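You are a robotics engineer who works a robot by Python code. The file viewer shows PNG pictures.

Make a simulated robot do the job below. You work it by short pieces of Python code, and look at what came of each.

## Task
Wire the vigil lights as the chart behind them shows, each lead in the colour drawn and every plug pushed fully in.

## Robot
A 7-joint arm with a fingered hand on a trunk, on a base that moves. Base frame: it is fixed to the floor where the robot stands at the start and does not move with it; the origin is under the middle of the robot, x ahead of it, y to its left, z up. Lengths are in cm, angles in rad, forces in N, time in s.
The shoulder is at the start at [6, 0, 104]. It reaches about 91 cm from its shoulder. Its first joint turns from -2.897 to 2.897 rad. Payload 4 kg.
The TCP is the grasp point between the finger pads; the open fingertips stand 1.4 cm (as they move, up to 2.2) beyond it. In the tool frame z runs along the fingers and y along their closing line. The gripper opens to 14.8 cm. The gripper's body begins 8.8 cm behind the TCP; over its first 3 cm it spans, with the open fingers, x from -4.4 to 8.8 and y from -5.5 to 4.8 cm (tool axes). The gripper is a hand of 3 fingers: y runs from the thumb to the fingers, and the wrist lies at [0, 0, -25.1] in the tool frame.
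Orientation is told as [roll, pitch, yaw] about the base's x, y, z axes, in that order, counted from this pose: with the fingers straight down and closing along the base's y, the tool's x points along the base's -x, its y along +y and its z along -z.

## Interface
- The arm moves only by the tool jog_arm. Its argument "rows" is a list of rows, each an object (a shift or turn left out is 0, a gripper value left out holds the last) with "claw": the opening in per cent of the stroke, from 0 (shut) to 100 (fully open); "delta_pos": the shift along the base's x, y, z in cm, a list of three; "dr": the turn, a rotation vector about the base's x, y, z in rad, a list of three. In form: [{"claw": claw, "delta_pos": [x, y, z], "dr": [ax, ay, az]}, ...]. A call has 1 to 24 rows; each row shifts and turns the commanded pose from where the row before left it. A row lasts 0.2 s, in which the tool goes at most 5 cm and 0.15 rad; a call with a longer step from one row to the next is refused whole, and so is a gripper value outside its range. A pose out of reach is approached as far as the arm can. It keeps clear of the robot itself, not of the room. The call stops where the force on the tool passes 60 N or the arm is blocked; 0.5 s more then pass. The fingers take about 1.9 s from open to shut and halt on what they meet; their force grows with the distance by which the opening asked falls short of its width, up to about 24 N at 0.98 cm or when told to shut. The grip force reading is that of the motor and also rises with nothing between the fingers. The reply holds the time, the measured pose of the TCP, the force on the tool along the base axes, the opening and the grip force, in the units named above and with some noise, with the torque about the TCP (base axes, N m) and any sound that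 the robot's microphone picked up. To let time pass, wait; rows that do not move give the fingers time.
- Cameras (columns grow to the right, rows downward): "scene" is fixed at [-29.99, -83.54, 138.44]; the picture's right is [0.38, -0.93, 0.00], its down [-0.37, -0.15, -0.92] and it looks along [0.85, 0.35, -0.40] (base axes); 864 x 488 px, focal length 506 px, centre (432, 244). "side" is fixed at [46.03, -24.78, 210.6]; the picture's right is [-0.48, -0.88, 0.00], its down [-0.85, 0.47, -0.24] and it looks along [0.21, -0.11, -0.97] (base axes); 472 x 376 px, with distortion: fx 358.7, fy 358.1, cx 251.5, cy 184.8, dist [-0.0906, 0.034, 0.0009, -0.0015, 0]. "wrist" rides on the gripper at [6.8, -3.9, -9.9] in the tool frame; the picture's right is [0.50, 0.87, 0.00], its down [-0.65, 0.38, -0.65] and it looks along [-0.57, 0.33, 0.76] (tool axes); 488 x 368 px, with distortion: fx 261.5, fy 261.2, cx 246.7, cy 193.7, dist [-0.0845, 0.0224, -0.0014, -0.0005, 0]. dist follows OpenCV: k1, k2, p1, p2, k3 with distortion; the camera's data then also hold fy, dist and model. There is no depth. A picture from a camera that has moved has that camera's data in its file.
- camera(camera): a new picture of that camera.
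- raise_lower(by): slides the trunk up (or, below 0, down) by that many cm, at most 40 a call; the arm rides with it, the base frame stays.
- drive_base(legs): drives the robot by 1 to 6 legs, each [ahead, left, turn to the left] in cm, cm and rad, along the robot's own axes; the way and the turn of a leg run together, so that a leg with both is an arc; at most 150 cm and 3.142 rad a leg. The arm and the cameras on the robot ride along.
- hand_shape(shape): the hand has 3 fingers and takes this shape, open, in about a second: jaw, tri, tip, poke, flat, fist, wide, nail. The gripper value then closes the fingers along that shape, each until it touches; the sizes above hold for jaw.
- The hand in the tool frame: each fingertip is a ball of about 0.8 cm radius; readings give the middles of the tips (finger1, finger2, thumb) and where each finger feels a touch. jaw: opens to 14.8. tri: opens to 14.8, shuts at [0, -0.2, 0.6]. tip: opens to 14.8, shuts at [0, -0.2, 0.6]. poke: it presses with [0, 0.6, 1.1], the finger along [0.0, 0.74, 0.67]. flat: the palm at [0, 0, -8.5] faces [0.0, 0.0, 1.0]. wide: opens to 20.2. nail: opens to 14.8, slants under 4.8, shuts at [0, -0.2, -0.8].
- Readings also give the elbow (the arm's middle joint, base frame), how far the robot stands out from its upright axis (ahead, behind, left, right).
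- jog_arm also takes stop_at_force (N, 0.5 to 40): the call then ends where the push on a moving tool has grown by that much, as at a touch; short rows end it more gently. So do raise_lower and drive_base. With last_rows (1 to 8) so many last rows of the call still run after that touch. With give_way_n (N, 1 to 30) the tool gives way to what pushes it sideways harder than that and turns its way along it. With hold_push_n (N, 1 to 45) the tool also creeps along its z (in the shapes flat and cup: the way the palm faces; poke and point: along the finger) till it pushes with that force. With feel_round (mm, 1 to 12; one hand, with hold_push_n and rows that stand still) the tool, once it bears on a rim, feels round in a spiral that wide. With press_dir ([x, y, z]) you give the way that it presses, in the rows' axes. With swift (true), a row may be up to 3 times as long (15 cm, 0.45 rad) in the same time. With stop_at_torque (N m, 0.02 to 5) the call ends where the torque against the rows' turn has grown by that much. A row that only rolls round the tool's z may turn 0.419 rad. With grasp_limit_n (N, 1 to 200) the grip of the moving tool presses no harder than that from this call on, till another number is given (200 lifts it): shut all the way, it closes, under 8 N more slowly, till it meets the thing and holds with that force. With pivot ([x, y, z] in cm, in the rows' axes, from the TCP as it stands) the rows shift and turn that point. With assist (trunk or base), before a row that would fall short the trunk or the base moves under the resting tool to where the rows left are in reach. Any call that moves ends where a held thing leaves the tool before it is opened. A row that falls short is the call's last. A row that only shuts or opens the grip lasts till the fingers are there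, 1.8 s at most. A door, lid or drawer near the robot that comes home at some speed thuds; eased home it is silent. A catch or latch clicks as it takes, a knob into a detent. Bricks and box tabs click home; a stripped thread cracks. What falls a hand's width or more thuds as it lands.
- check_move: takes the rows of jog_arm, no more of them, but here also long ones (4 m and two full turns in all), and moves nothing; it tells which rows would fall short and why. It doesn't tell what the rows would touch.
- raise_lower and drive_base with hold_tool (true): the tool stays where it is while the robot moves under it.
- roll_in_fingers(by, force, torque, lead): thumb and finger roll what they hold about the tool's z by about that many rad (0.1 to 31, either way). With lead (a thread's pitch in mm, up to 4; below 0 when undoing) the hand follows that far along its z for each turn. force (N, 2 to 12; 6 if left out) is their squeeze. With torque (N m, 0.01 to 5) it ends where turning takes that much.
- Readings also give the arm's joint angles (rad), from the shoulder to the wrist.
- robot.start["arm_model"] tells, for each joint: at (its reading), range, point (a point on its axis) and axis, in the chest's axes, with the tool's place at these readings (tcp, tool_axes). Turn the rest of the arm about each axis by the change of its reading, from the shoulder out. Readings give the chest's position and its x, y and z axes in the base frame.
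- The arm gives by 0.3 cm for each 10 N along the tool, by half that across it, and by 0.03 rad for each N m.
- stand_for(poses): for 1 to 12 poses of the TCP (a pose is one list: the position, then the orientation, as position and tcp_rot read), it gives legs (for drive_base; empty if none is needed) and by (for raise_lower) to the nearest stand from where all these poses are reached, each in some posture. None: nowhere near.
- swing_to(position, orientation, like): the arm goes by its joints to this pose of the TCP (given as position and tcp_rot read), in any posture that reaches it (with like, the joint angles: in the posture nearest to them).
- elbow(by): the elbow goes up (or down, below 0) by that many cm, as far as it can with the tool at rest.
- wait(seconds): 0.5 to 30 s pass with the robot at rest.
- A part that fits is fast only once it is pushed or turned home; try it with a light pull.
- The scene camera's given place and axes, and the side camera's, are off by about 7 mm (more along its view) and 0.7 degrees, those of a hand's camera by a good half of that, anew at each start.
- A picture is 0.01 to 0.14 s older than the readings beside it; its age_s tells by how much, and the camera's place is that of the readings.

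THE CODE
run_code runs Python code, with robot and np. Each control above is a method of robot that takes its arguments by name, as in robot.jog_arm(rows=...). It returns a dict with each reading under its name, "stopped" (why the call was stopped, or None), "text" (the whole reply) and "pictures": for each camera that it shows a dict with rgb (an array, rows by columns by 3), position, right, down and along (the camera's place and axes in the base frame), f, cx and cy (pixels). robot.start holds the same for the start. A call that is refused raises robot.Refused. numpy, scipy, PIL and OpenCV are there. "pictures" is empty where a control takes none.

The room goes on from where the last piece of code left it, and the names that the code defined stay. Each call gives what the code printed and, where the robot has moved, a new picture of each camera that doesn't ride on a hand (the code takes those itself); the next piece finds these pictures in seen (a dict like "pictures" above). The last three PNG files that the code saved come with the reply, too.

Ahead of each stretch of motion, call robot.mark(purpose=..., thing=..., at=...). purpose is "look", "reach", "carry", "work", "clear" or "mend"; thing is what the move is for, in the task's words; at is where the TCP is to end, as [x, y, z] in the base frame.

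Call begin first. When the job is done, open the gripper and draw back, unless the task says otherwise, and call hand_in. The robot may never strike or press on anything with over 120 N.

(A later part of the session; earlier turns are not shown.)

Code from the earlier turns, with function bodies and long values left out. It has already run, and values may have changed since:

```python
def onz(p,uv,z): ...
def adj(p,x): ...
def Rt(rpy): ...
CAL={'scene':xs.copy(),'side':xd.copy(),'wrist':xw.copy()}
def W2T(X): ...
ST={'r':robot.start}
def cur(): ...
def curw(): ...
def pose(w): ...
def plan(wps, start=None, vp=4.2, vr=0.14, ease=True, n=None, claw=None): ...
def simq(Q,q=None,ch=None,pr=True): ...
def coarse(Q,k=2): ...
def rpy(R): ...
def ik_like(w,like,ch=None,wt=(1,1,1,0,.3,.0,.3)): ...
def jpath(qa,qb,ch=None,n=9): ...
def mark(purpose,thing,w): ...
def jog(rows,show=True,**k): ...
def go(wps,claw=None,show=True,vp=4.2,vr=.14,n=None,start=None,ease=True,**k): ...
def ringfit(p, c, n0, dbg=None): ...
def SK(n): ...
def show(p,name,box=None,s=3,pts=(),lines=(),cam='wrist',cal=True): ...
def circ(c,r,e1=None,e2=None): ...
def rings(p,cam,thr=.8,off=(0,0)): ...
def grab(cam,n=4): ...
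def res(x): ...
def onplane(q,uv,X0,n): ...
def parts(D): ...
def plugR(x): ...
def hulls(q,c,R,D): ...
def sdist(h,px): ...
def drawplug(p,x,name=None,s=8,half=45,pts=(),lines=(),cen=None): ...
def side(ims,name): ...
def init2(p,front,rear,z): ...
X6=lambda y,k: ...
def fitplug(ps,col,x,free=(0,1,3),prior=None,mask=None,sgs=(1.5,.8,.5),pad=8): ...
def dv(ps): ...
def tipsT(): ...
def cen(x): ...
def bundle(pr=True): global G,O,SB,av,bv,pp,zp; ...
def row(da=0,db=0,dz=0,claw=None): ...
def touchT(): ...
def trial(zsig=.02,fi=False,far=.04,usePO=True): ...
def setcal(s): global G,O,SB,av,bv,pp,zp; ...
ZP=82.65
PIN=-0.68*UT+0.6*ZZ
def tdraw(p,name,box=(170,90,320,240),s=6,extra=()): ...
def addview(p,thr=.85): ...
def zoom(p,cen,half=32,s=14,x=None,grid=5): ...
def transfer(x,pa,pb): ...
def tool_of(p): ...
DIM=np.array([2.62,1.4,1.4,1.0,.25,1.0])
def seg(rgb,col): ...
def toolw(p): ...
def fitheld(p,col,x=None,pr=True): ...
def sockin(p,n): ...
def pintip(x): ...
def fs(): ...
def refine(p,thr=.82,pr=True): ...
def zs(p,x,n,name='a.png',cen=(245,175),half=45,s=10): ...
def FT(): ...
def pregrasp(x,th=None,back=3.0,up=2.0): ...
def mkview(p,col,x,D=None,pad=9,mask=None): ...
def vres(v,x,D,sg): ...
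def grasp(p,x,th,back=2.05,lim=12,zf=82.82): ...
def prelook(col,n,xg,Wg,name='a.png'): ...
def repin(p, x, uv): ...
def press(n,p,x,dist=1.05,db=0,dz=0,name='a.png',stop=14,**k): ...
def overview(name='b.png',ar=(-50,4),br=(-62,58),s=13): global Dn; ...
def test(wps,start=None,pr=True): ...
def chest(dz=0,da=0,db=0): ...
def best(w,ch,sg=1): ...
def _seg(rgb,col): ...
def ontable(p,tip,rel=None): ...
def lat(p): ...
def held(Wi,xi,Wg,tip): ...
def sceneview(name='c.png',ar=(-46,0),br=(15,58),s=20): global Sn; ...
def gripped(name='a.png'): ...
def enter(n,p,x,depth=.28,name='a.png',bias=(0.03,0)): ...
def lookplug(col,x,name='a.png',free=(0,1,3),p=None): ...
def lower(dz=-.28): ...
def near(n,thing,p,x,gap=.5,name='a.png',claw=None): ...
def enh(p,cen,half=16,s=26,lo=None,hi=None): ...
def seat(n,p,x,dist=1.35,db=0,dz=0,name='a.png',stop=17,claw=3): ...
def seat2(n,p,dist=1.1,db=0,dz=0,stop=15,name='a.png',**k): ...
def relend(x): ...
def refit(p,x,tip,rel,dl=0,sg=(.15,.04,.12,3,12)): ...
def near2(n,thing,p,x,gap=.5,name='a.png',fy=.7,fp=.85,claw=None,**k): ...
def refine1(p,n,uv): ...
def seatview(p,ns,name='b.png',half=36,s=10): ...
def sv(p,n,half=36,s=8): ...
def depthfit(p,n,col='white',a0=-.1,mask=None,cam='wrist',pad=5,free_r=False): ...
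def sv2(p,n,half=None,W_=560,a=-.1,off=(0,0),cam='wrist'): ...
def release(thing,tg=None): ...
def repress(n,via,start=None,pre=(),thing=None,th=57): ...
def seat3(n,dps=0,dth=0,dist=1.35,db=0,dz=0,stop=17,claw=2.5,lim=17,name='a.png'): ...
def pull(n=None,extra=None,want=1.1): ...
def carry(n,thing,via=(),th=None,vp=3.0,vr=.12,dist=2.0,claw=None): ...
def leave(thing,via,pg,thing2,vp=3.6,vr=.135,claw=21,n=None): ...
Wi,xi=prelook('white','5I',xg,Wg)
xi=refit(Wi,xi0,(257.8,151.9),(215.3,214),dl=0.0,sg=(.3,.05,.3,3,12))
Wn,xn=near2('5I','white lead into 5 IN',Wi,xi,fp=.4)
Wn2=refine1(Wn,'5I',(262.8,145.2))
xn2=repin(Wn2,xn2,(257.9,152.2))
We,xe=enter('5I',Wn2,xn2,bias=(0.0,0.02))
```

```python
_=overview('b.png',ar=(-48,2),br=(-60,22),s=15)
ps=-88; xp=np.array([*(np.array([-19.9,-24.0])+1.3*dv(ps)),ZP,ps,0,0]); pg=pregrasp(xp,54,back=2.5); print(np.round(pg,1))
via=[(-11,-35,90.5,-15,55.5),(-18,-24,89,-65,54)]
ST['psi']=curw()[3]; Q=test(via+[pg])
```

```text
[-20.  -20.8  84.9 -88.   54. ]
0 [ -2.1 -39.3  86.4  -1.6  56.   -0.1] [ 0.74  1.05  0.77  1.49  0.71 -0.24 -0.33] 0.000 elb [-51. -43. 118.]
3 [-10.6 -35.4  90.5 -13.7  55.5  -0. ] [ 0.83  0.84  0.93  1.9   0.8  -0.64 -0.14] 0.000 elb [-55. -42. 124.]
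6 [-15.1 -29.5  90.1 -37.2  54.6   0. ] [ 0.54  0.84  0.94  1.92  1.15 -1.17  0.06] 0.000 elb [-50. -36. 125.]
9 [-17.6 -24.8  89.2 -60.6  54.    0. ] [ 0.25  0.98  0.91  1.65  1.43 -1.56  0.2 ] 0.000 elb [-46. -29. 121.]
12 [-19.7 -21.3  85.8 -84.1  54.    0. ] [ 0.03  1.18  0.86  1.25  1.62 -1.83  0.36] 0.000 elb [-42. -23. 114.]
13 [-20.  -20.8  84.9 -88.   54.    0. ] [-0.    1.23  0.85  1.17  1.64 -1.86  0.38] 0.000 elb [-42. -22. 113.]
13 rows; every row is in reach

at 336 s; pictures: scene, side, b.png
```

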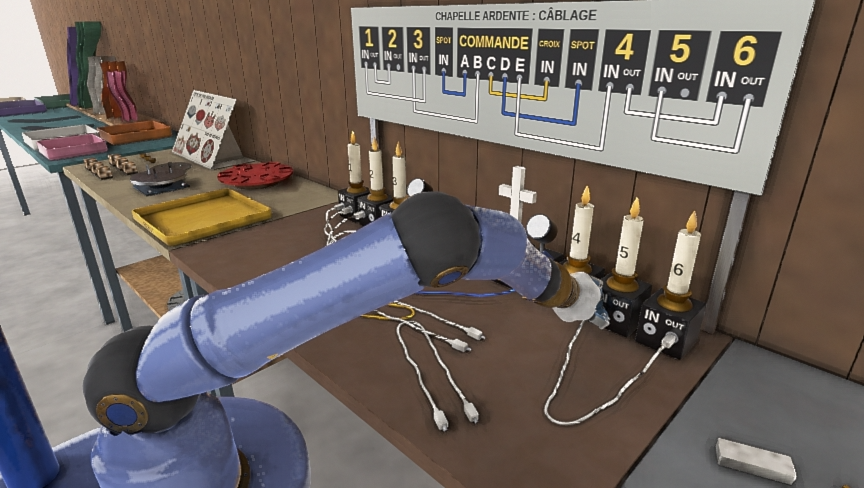

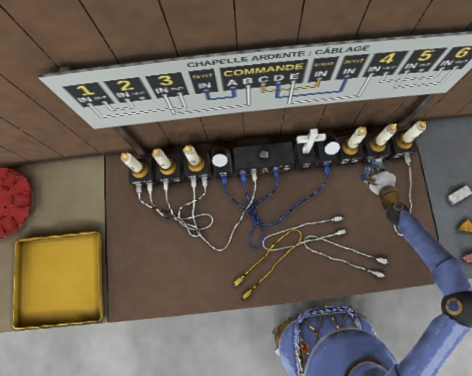

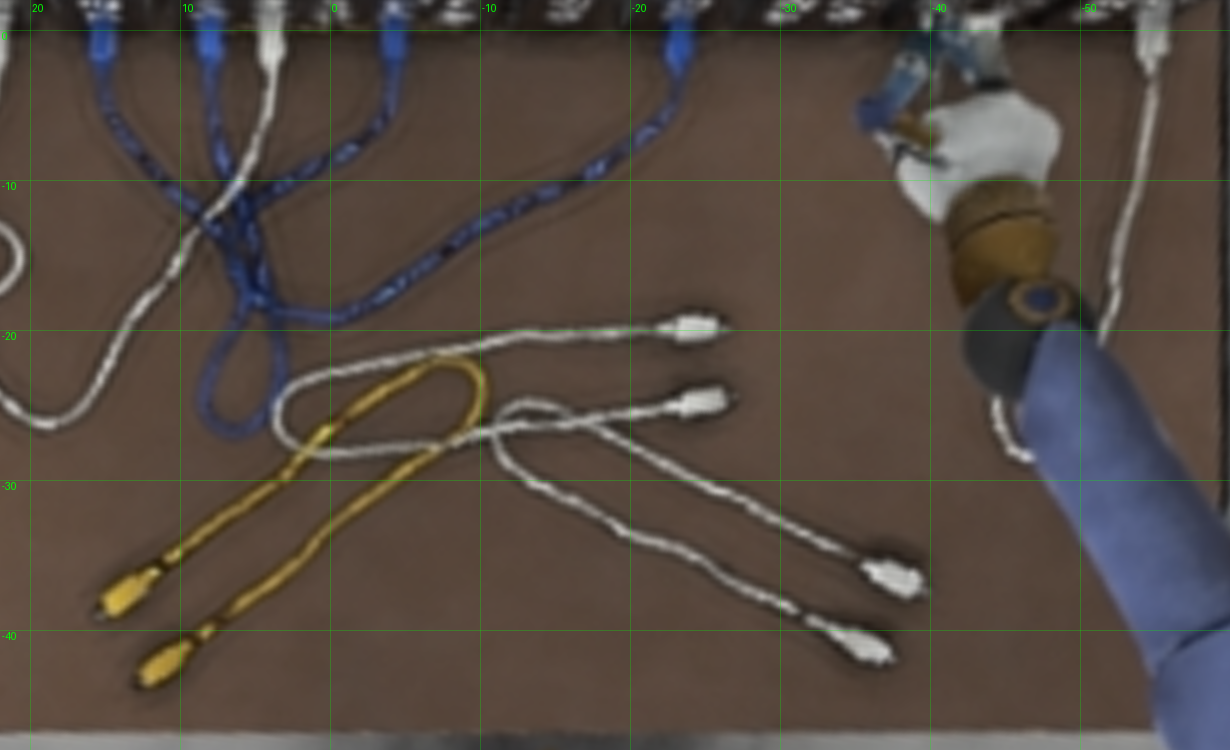

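```python
leave('white lead into 5 IN',via,pg,'white lead, plug for E',n='5I',vp=3.4); Wp,xp=lookplug('white',xp)
```

```text
t 341.7 stop None | pinch [-19.99 -20.81  84.67] psi -87.8 th 53.6 roll 0.1 | F(abz) [-0.  -0.2 -0.2] w 3.29 gf 0.1 q [-0.04  1.2   0.77  1.17  1.7  -1.81  0.37]
   joints allow a turn about the tool's z of [2.618, -3.316]
plug [-20.02 -25.44  82.65 -87.98   0.     0.  ] rms 0.14 tool(cam) [-19.98 -20.67  84.77 -88.04  53.73   0.08] read [-19.99 -20.81  84.67 -87.77  53.57   0.09]
model pin px [263.  129.2] relief end px [226.9 177.3]
at 342 s; pictures: scene, side, c.png, a.png
```

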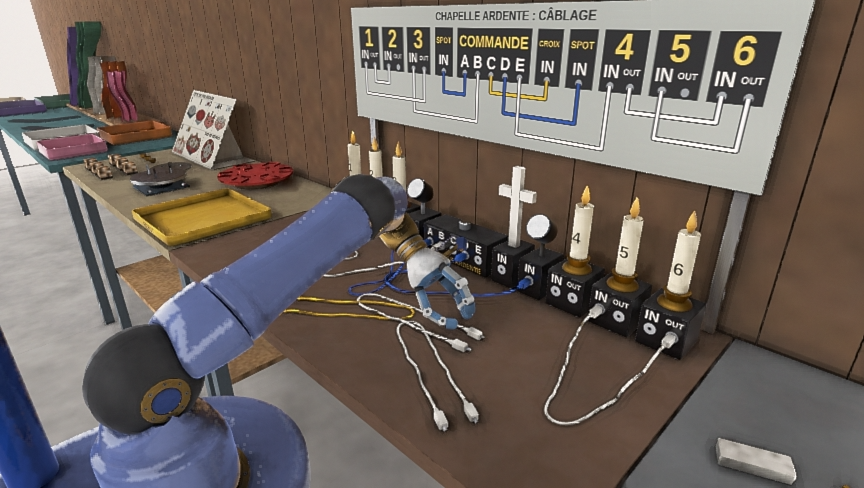

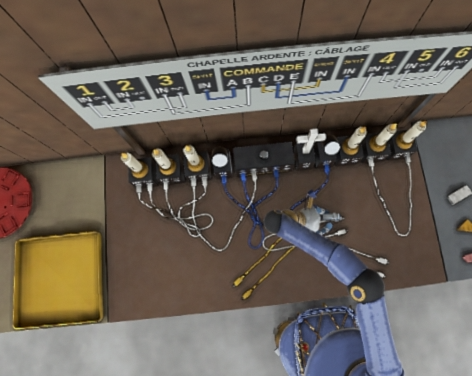

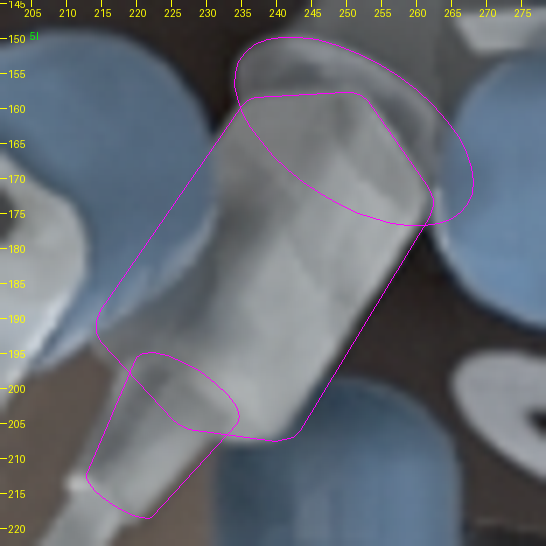

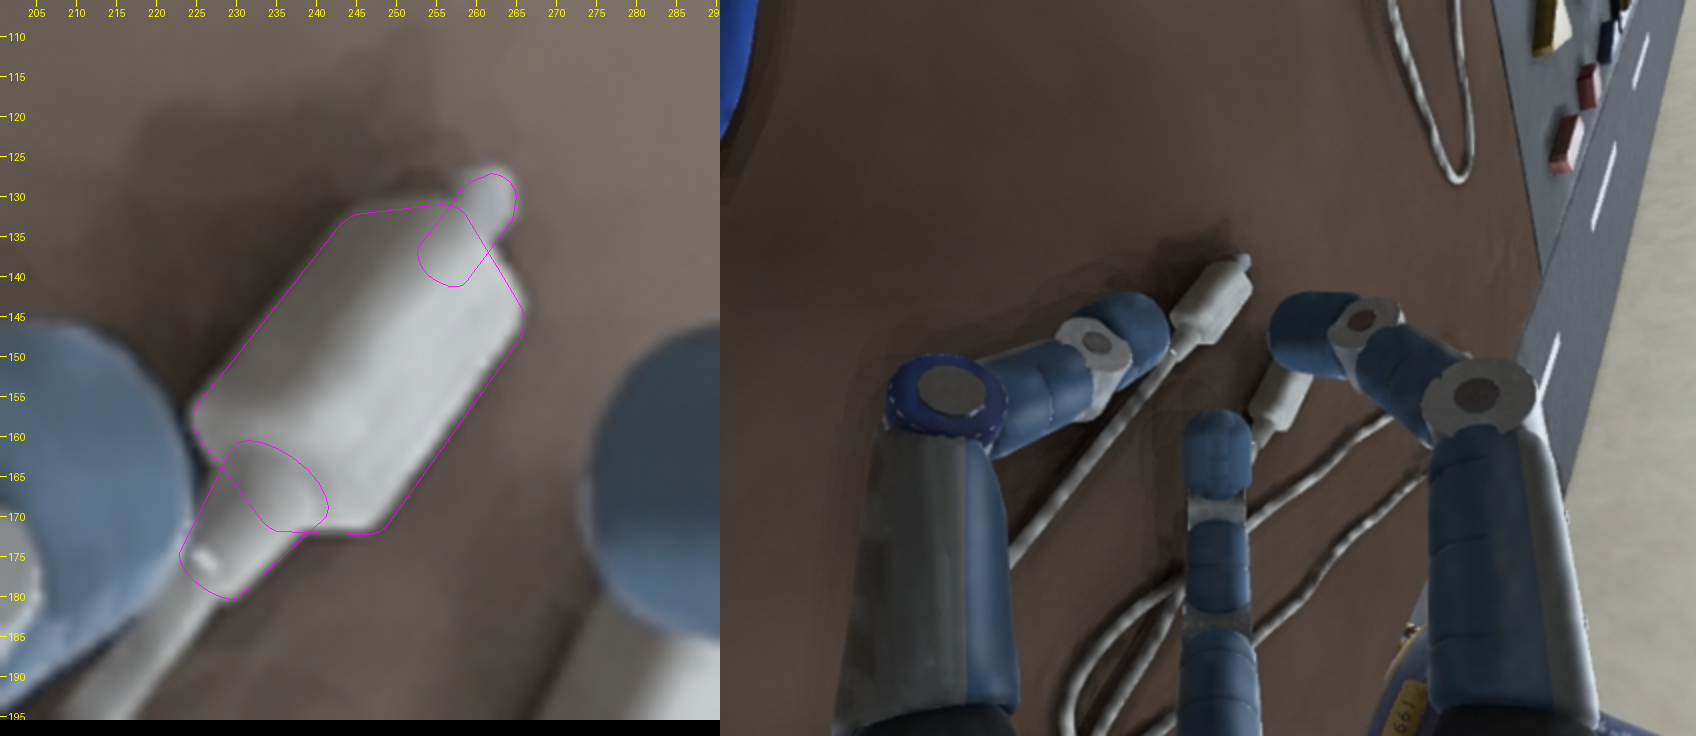

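```python
grasp(Wp,xp,54,back=2.05,zf=82.75); Wg=gripped(); enh(Wg,(238,185),45,9).save('b.png'); print(toolw(Wg).round(2))
```

```text
t 344.1 stop None | pinch [-20.02 -23.39  83.09] psi -87.8 th 53.8 roll 0.2 | F(abz) [-0.6 -0.   0.5] w 1.53 gf 8.7 q [-0.01  1.17  0.69  1.23  1.74 -1.72  0.39]
   mean force [0.36, 0.31, 0.16]
   touch [[0.0, 0.5, 1.0], [-0.92, 0.38, 0.48], [-0.23, -0.86, 0.49]]
   joints allow a turn about the tool's z of [2.618, -3.316]
   t 344.1 w 1.53 gf 8.7 r [0.48 1.36 1.42] z [0.07 0.46 0.54] tipz [84.33 83.28 83.12] touch [[-20.42, -24.28, 83.6], [-20.81, -23.37, 83.21], [-19.39, -23.31, 83.19]] mF [0.36, 0.31, 0.16]
[0.2 0.4 0.2]
model pin px [262.7 151.8] relief end px [219.9 212.1]
[-20.01 -23.27  82.97 -87.8   53.75   0.03]
at 344 s; pictures: scene, side, a.png, b.png
```

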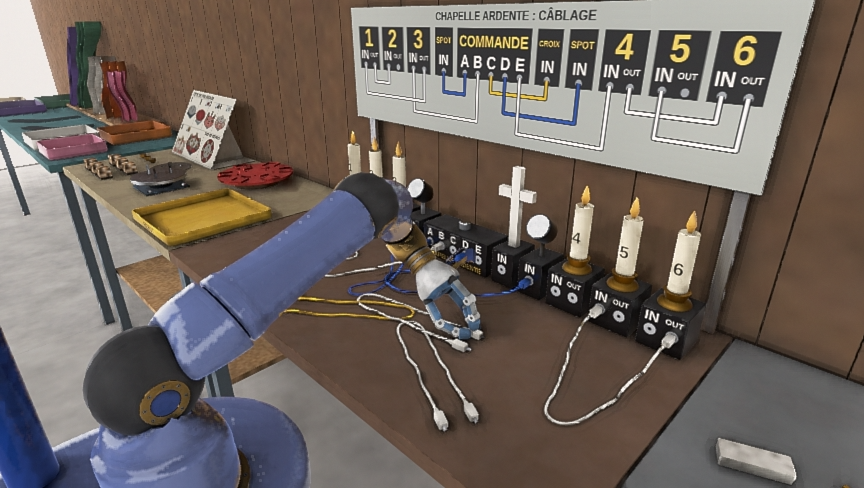

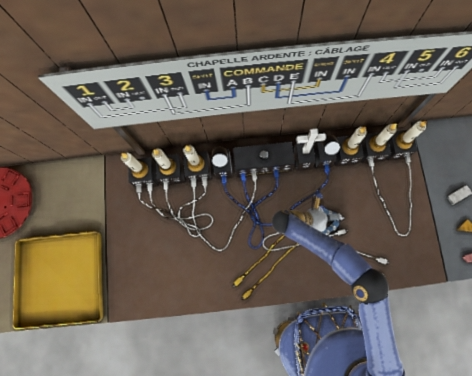

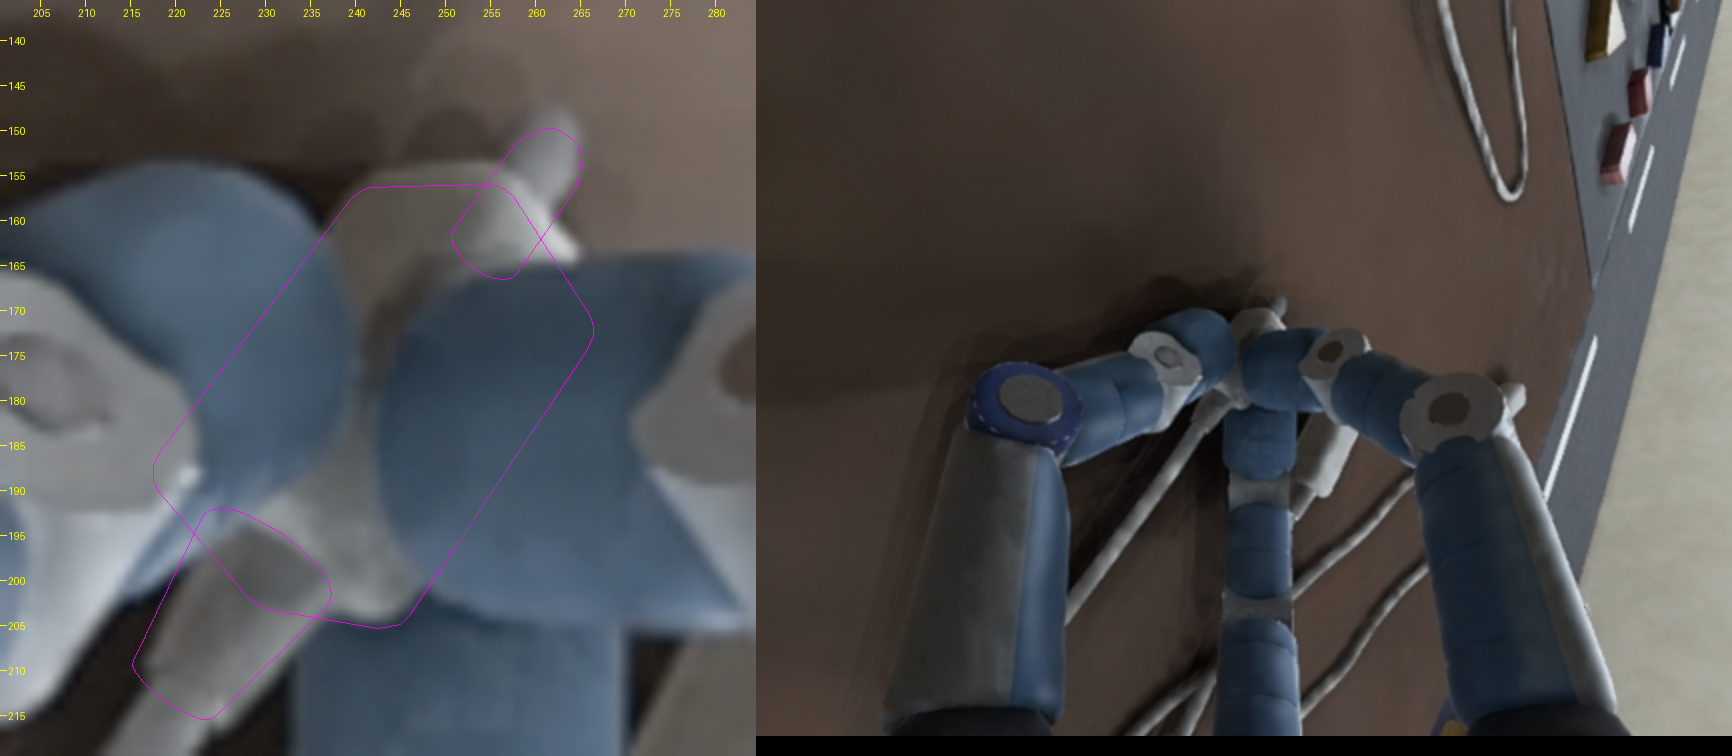

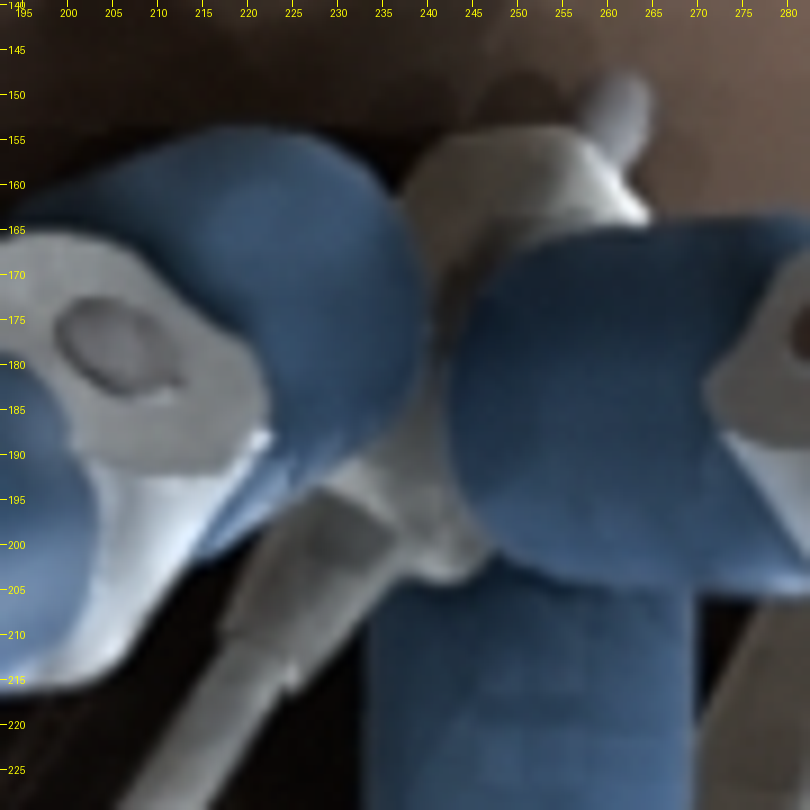

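```python
xg=ontable(Wg,(262.5,149),(221,213)); print(xg.round(2))
w=curw()
carry('E','white lead, plug for E',via=[(w[0]+1.0,w[1]+.8,86.2,-80,54),(-11,-12,88.6,-24,56)],th=57,vp=2.8,vr=.11)
Wi,xi=prelook('white','E',xg,Wg)
```

```text
pin from pinch: along 3.30 left 0.09 down 0.38 yaw 2.8
[-19.87 -25.57  82.59 -85.03   0.     0.  ]
t 348.2 stop None | pinch [-5.15 -8.07 86.36] psi -0.4 th 57.3 roll 0.2 | F(abz) [ 0.1 -0.4 -0.5] w 1.62 gf 11.7 q [ 0.16  0.99  0.72  1.61  0.87 -0.72 -0.08]
   mean force [0.28, 0.46, -0.26]
   touch [[-0.29, 0.15, 0.71], [-0.93, 0.16, 0.42], [-0.31, -0.99, 0.42]]
   joints allow a turn about the tool's z of [4.189, -6.283]
   t 348.2 w 1.62 gf 11.7 r [0.17 1.41 1.42] z [-0.03  0.37  0.54] tipz [87.42 86.47 86.4 ] touch [[-4.79, -8.35, 86.73], [-5.33, -8.68, 86.42], [-5.34, -7.37, 86.39]] mF [0.28, 0.46, -0.26]
refine ['E'] [0.09 0.05 0.06] res 0.16
as gripped [-2.92 -8.05 86.15  2.44  3.54 -0.16] pin [-1.92 -8.01 86.21] socket -8.0 85.95 pin px [262.5 149. ]
at 348 s; pictures: scene, side, a.png
```

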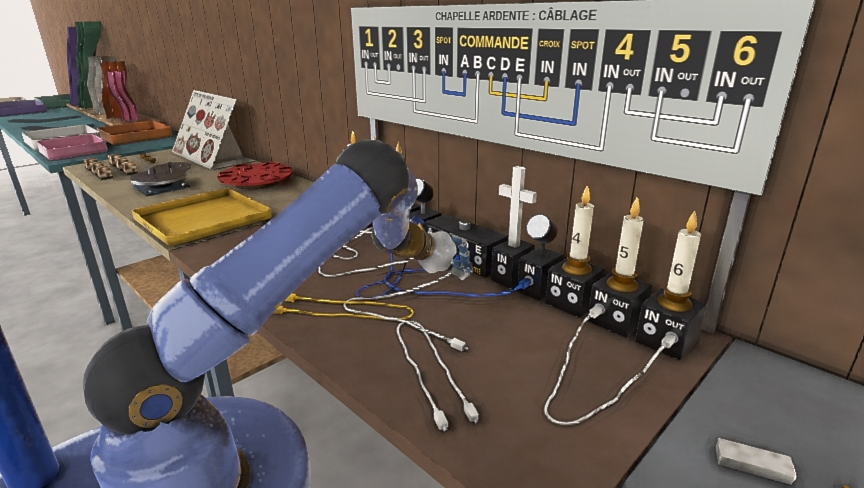

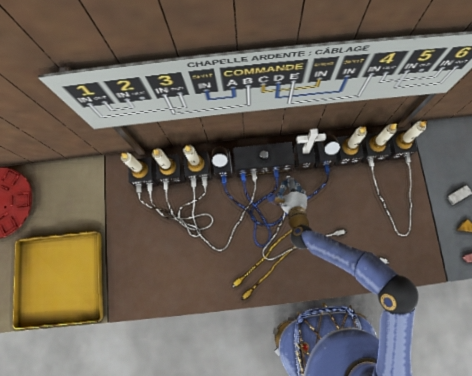

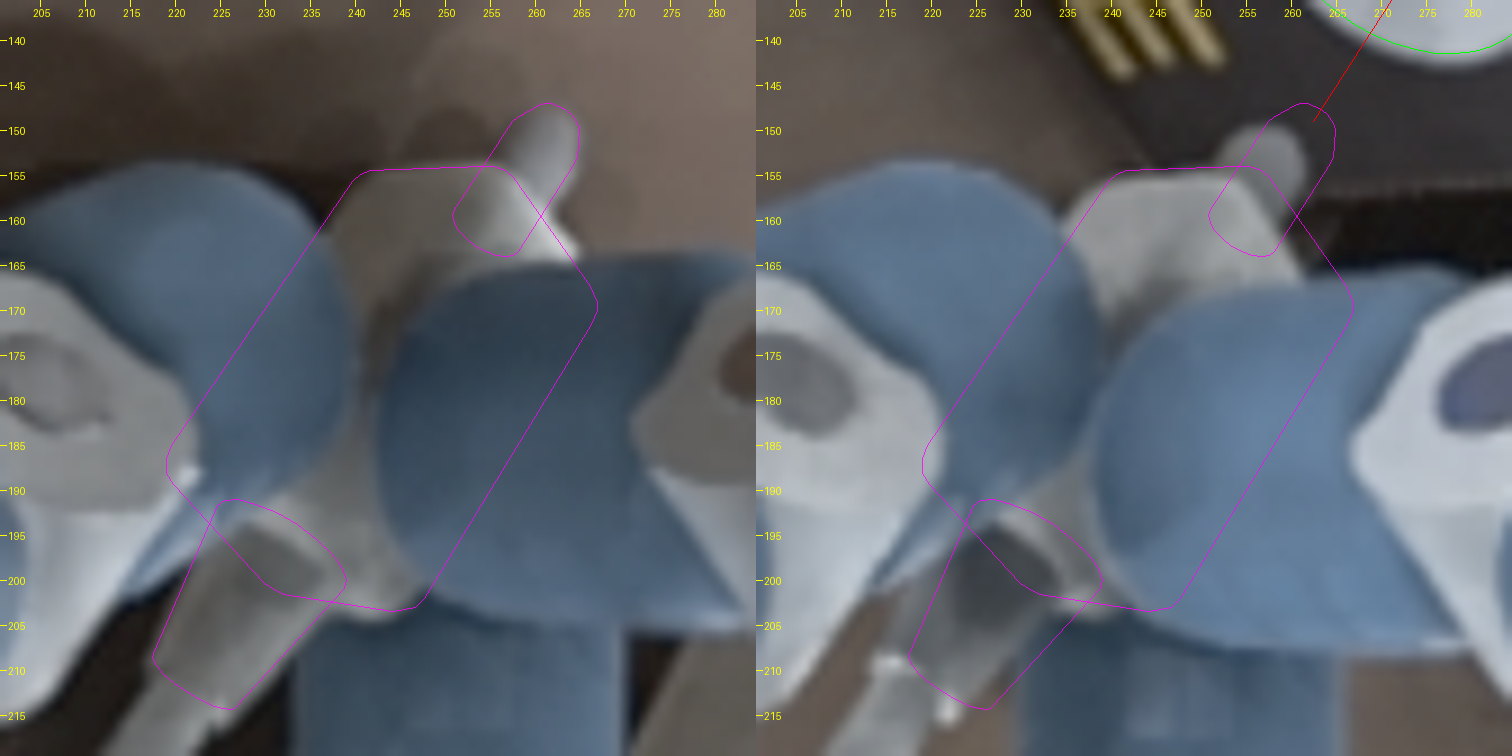

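```python
def ontable(p,tip,rel=None):
    q=adj(p,CAL['wrist']); w=toolw(p); st=p['state']; R=Rt(st['tcp_rot']); rd=W2T(np.array(st['position'])+R@PIN); down=(w[2]+rd[2])/2-ZP
    t1=(st.get('touch') or [None])[0]
    if t1 is not None and len(t1)==3:
        d2=.7-(R@(np.array(t1)-PIN))[2]+.05; print('down by pose %.2f, by touch %.2f'%(down,d2)); down=.4*down+.6*d2
    z=w[2]-down; t=W2T(onz(q,tip,z))[0]; ps=w[3]
    if rel is not None:
        dd=t-W2T(onz(q,rel,z))[0]; ps=np.degrees(np.arctan2(dd[1],dd[0]))
    v=t[:2]-w[:2]; print('pin from pinch: along %.2f left %.2f down %.2f yaw %.1f'%(v@dv(w[3]),v@dv(w[3]+90),w[2]-z,(ps-w[3]+180)%360-180))
    return np.array([*(t[:2]-DIM[3]*dv(ps)),z,ps,0,0])
xg=ontable(Wg,(262.5,149),(221,213)); xi=transfer(xg,Wg,Wi)
print(lat(Wi)-lat(Wg)); xi=refit(Wi,xi,(258.4,151.2),(218,212.3),dl=0.03)
Wn,xn=near2('E','white lead into E',Wi,xi); enh(Wn,(258,150),18,22).save('b.png')
```

```text
down by pose 0.38, by touch 0.24
pin from pinch: along 3.23 left 0.15 down 0.29 yaw 2.8
0.06992785792574939
change slide/lat/up/yaw/pitch [-0.13  0.02 -0.16 -1.55 -2.07] pose [-3.11 -8.01 85.98  0.9   1.47 -0.16] pin [-2.11 -7.99 86.01] +- [0.04 0.04 0.06] from pinch [ 3.13  0.09 -0.37] res [ 0.1 -0.   0.5  0.2]
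shift [1.62 0.03 0.01] turn -0.6 -1.3
t 349.3 stop None | pinch [-3.67 -8.25 86.38] psi -0.9 th 56.1 roll -0.2 | F(abz) [-0.4  0.5  0.1] w 1.65 gf 11.9 q [ 0.14  1.02  0.72  1.52  0.96 -0.7  -0.18]
   touch [[-0.27, 0.02, 0.53], [-1.01, 0.18, 0.42], [-0.32, -1.0, 0.51]]
   joints allow a turn about the tool's z of [4.189, -6.283]
   t 349.3 w 1.65 gf 11.9 r [0.24 1.41 1.42] z [-0.02  0.37  0.54] tipz [87.48 86.5  86.41] touch [[-3.47, -8.41, 86.8], [-3.88, -8.91, 86.4], [-3.78, -7.54, 86.35]] mF None
refine ['E'] [0.04 0.03 0.01] res 0.07
plug [-1.58 -8.04 85.96  0.23  0.22 -0.51] pin [-0.58 -8.04 85.97] socket -8.0 85.95 pin px [258.4 151.2] rel px [218.4 212.5]
at 349 s; pictures: scene, side, a.png, b.png
```

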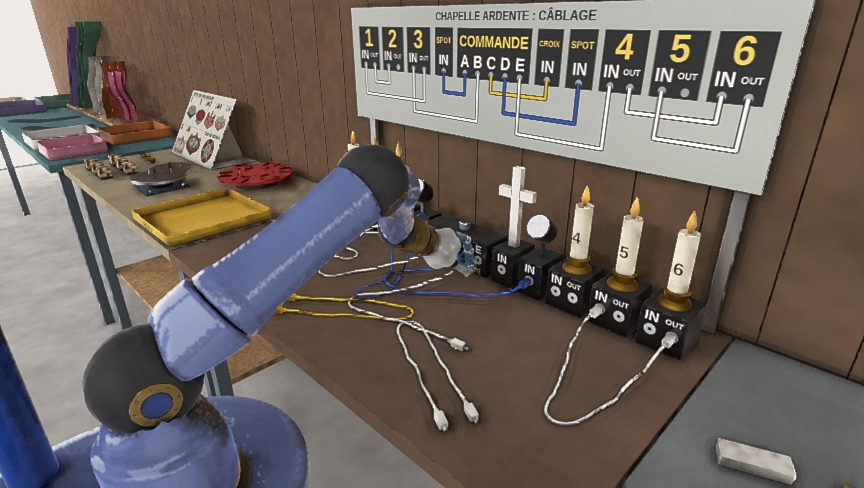

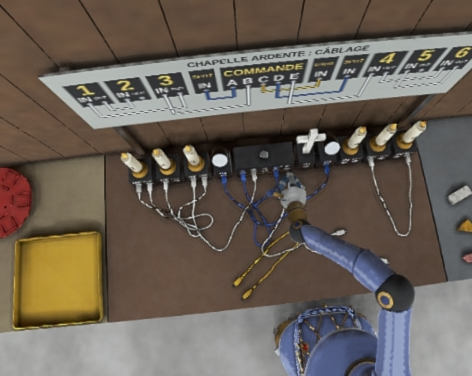

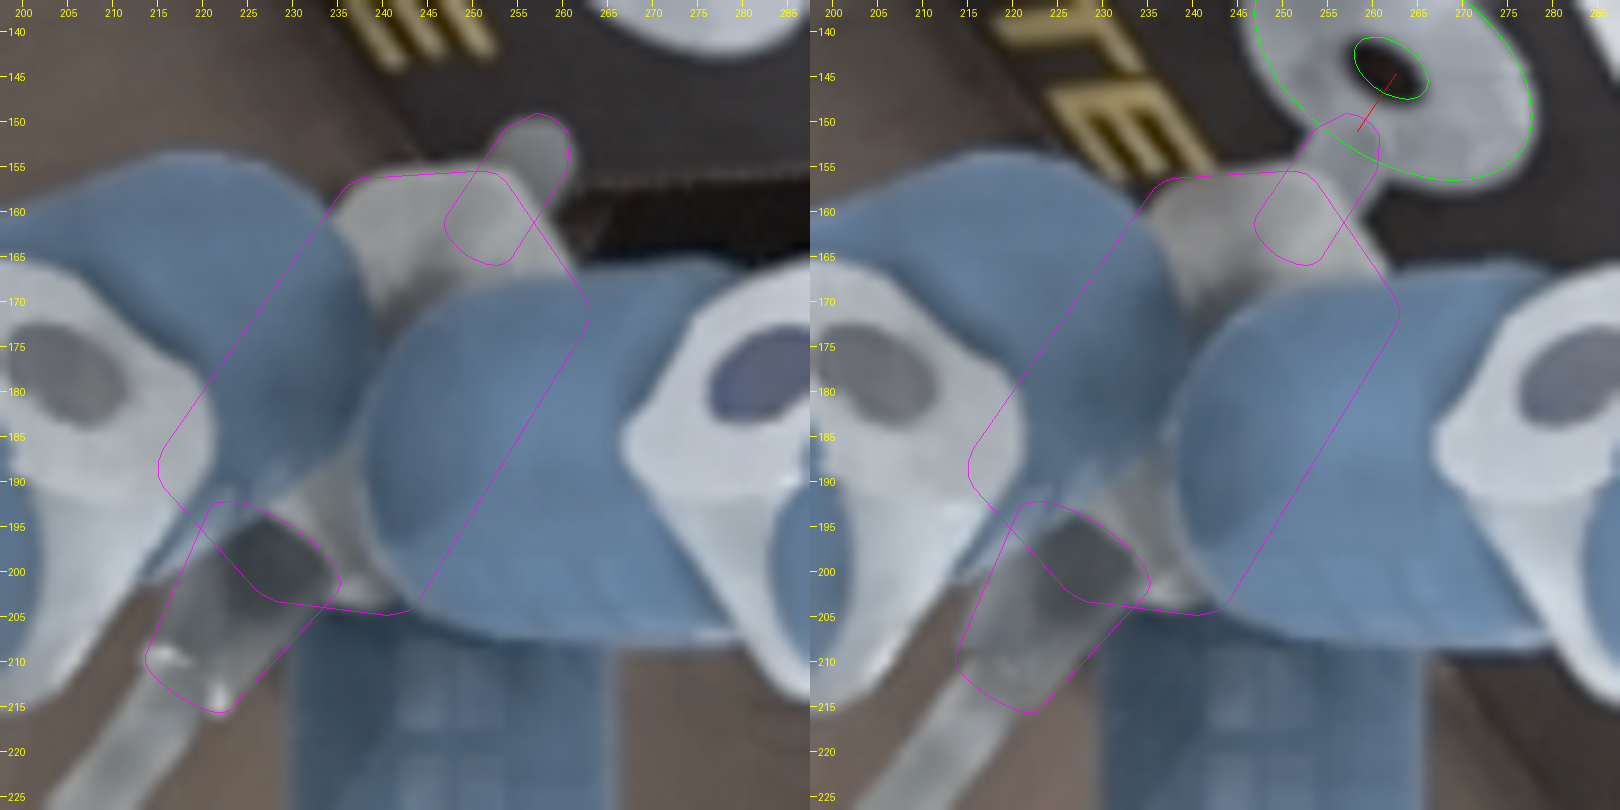

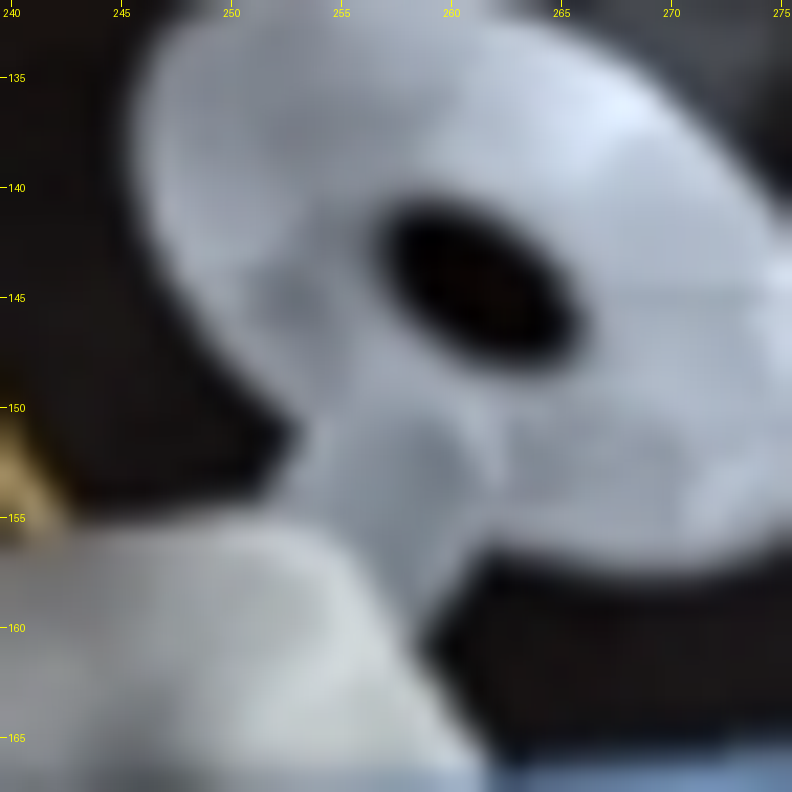

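```python
Wn2=refine1(Wn,'E',(261.4,144.4)); xn2=transfer(xi,Wi,Wn2); xn2=repin(Wn2,xn2,(259.0,151.0))
We,xe=enter('E',Wn2,xn2,bias=(0.0,0.02)); side([enh(We,(256,154),18,22)],'b.png'); depthfit(We,'D').save('c.png')
```

```text
refine1 [ 0.02 -0.01  0.03]
shift [ 0.54  0.05 -0.07]
t 351.3 stop None | pinch [-3.   -8.05 86.33] psi -1.0 th 56.2 roll -0.3 | F(abz) [-2.7  0.7  0.9] w 1.65 gf 11.3 q [ 0.13  1.03  0.72  1.49  0.96 -0.68 -0.2 ]
   mean force [-1.94, 2.0, 1.02]
   touch [[-0.08, -0.09, 0.81], [-0.93, 0.15, 0.4], [-0.3, -1.01, 0.47]]
   joints allow a turn about the tool's z of [4.189, -6.283]
   t 351.3 w 1.65 gf 11.3 r [0.24 1.41 1.42] z [-0.02  0.37  0.54] tipz [87.43 86.45 86.36] touch [[-2.51, -8.02, 86.68], [-3.21, -8.64, 86.4], [-3.14, -7.32, 86.33]] mF [-1.94, 2.0, 1.02]
F [-2.6  1.1  1. ]
refine ['C'] [0.03 0.02 0.03] res 0.04
pin [ 0.19 -7.9  85.87]
D front a -0.19 shift [-1.  -2.9] yaw/pitch/roll [-0.3  0.1 -5.3] R 1.101
at 351 s; pictures: scene, side, a.png, b.png, c.png
```

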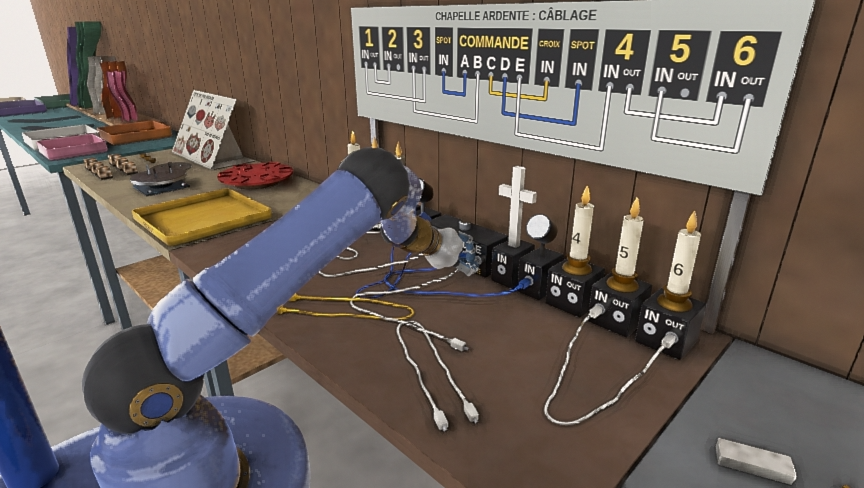

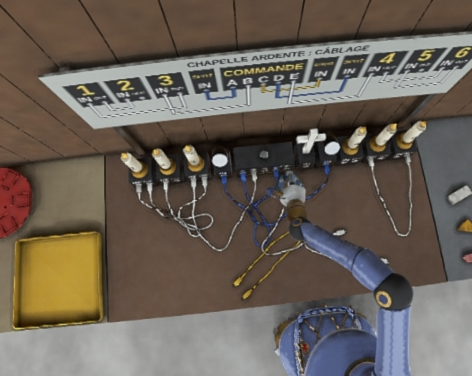

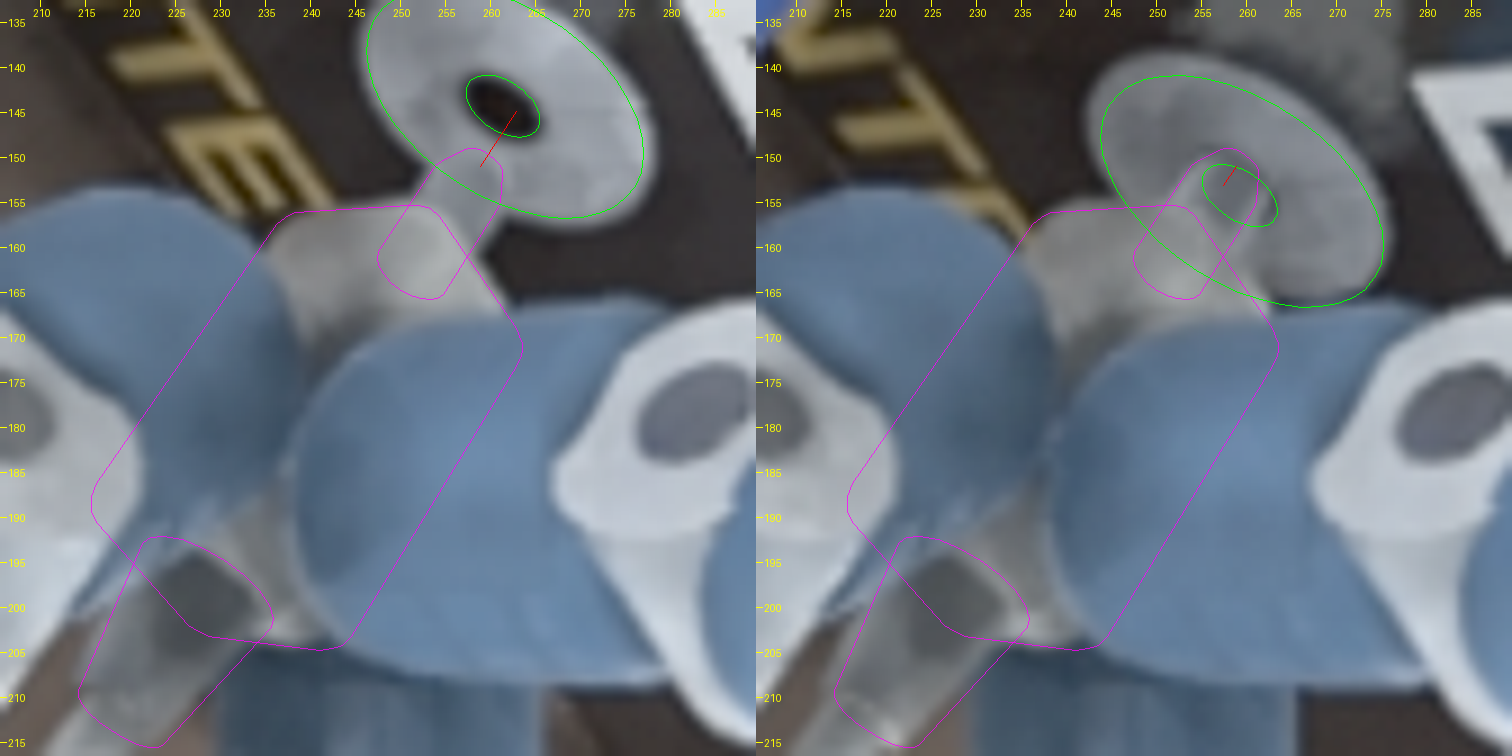

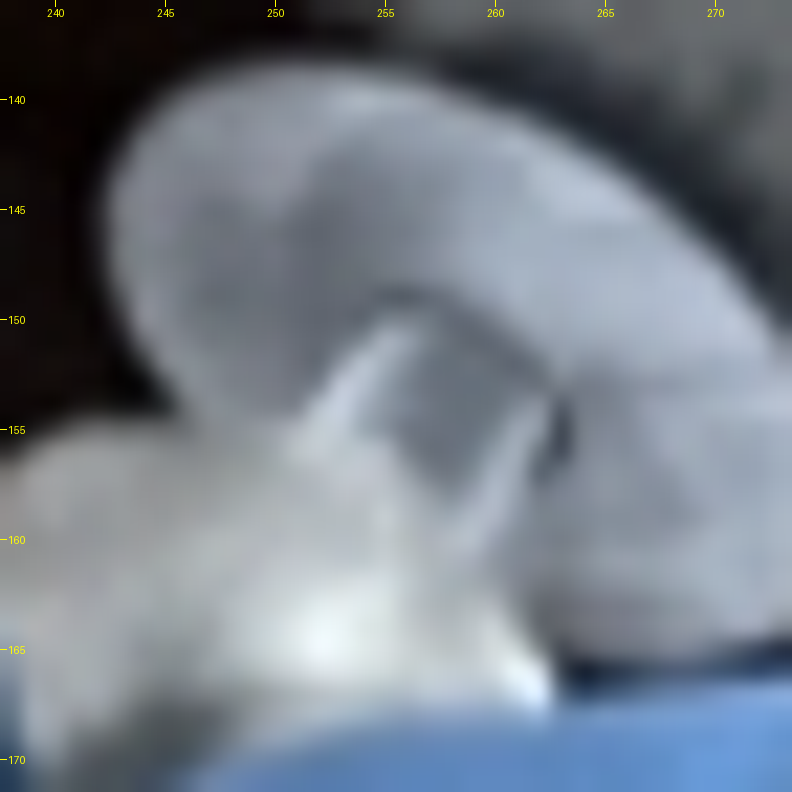

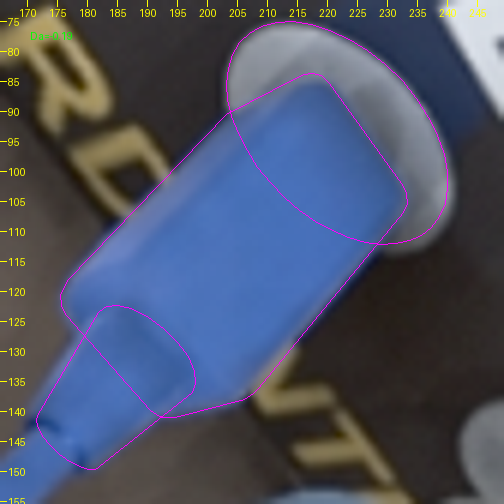

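```python
Ws=seat3('E',dist=1.45,dz=.06,db=.05)
```

```text
t 355.0 stop None | pinch [-2.04 -8.02 86.45] psi -0.6 th 55.7 roll -0.4 | F(abz) [-14.   -1.8   0. ] w 1.77 gf 16.8 q [ 0.12  1.05  0.7   1.43  1.01 -0.66 -0.25]
   mean force [-14.53, 4.64, 0.56]
   touch [[-0.23, -0.34, 0.66], [-0.96, 0.09, 0.41], [-0.18, -1.0, 0.4]]
   joints allow a turn about the tool's z of [4.189, -6.283]
   heard snap
   t 355.0 w 1.77 gf 16.8 r [0.08 1.47 1.39] z [-0.18  0.43  0.46] tipz [87.51 86.41 86.49] touch [[-1.82, -7.85, 86.67], [-2.27, -8.58, 86.47], [-2.19, -7.25, 86.58]] mF [-14.53, 4.64, 0.56]
F [-15.2  -1.4   0.6] heard snap
refine ['C', 'X'] [0.12 0.08 0.  ] res 0.15
pull [0.4 0.8 0.4] [ 2.   0.9 -0.8] None [-2.44 -8.12 86.32 -0.79 56.17 -0.23]
at 357 s; pictures: scene, side, a.png
```

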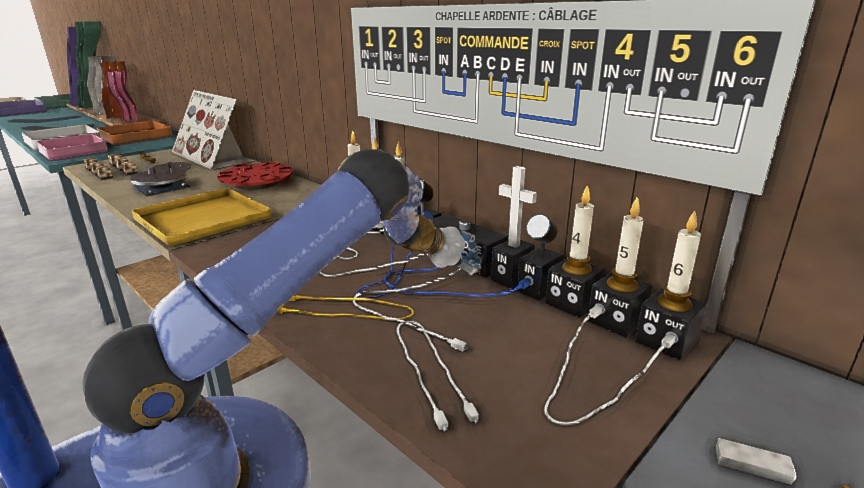

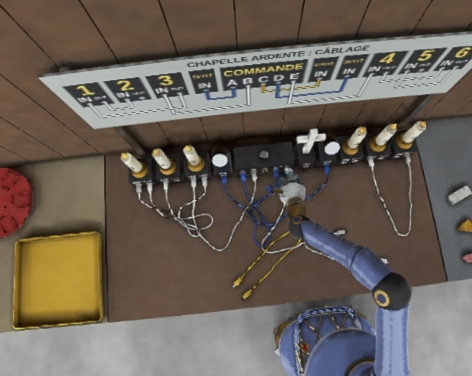

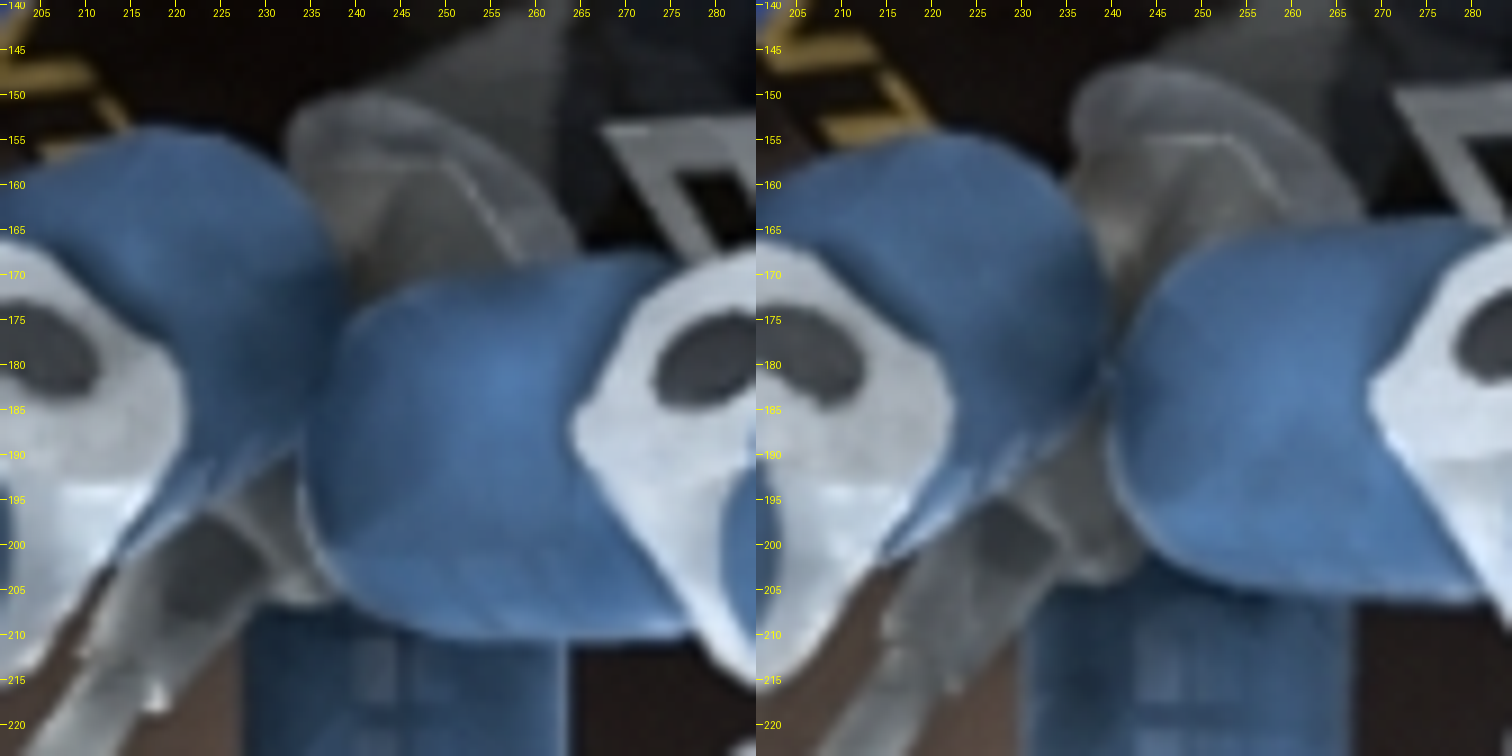

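```python
_=overview('b.png',ar=(-48,2),br=(-45,22),s=15); _=sceneview('c.png',ar=(-46,-8),br=(-45,5),s=20)
```

```text
at 357 s; pictures: b.png, c.png
```

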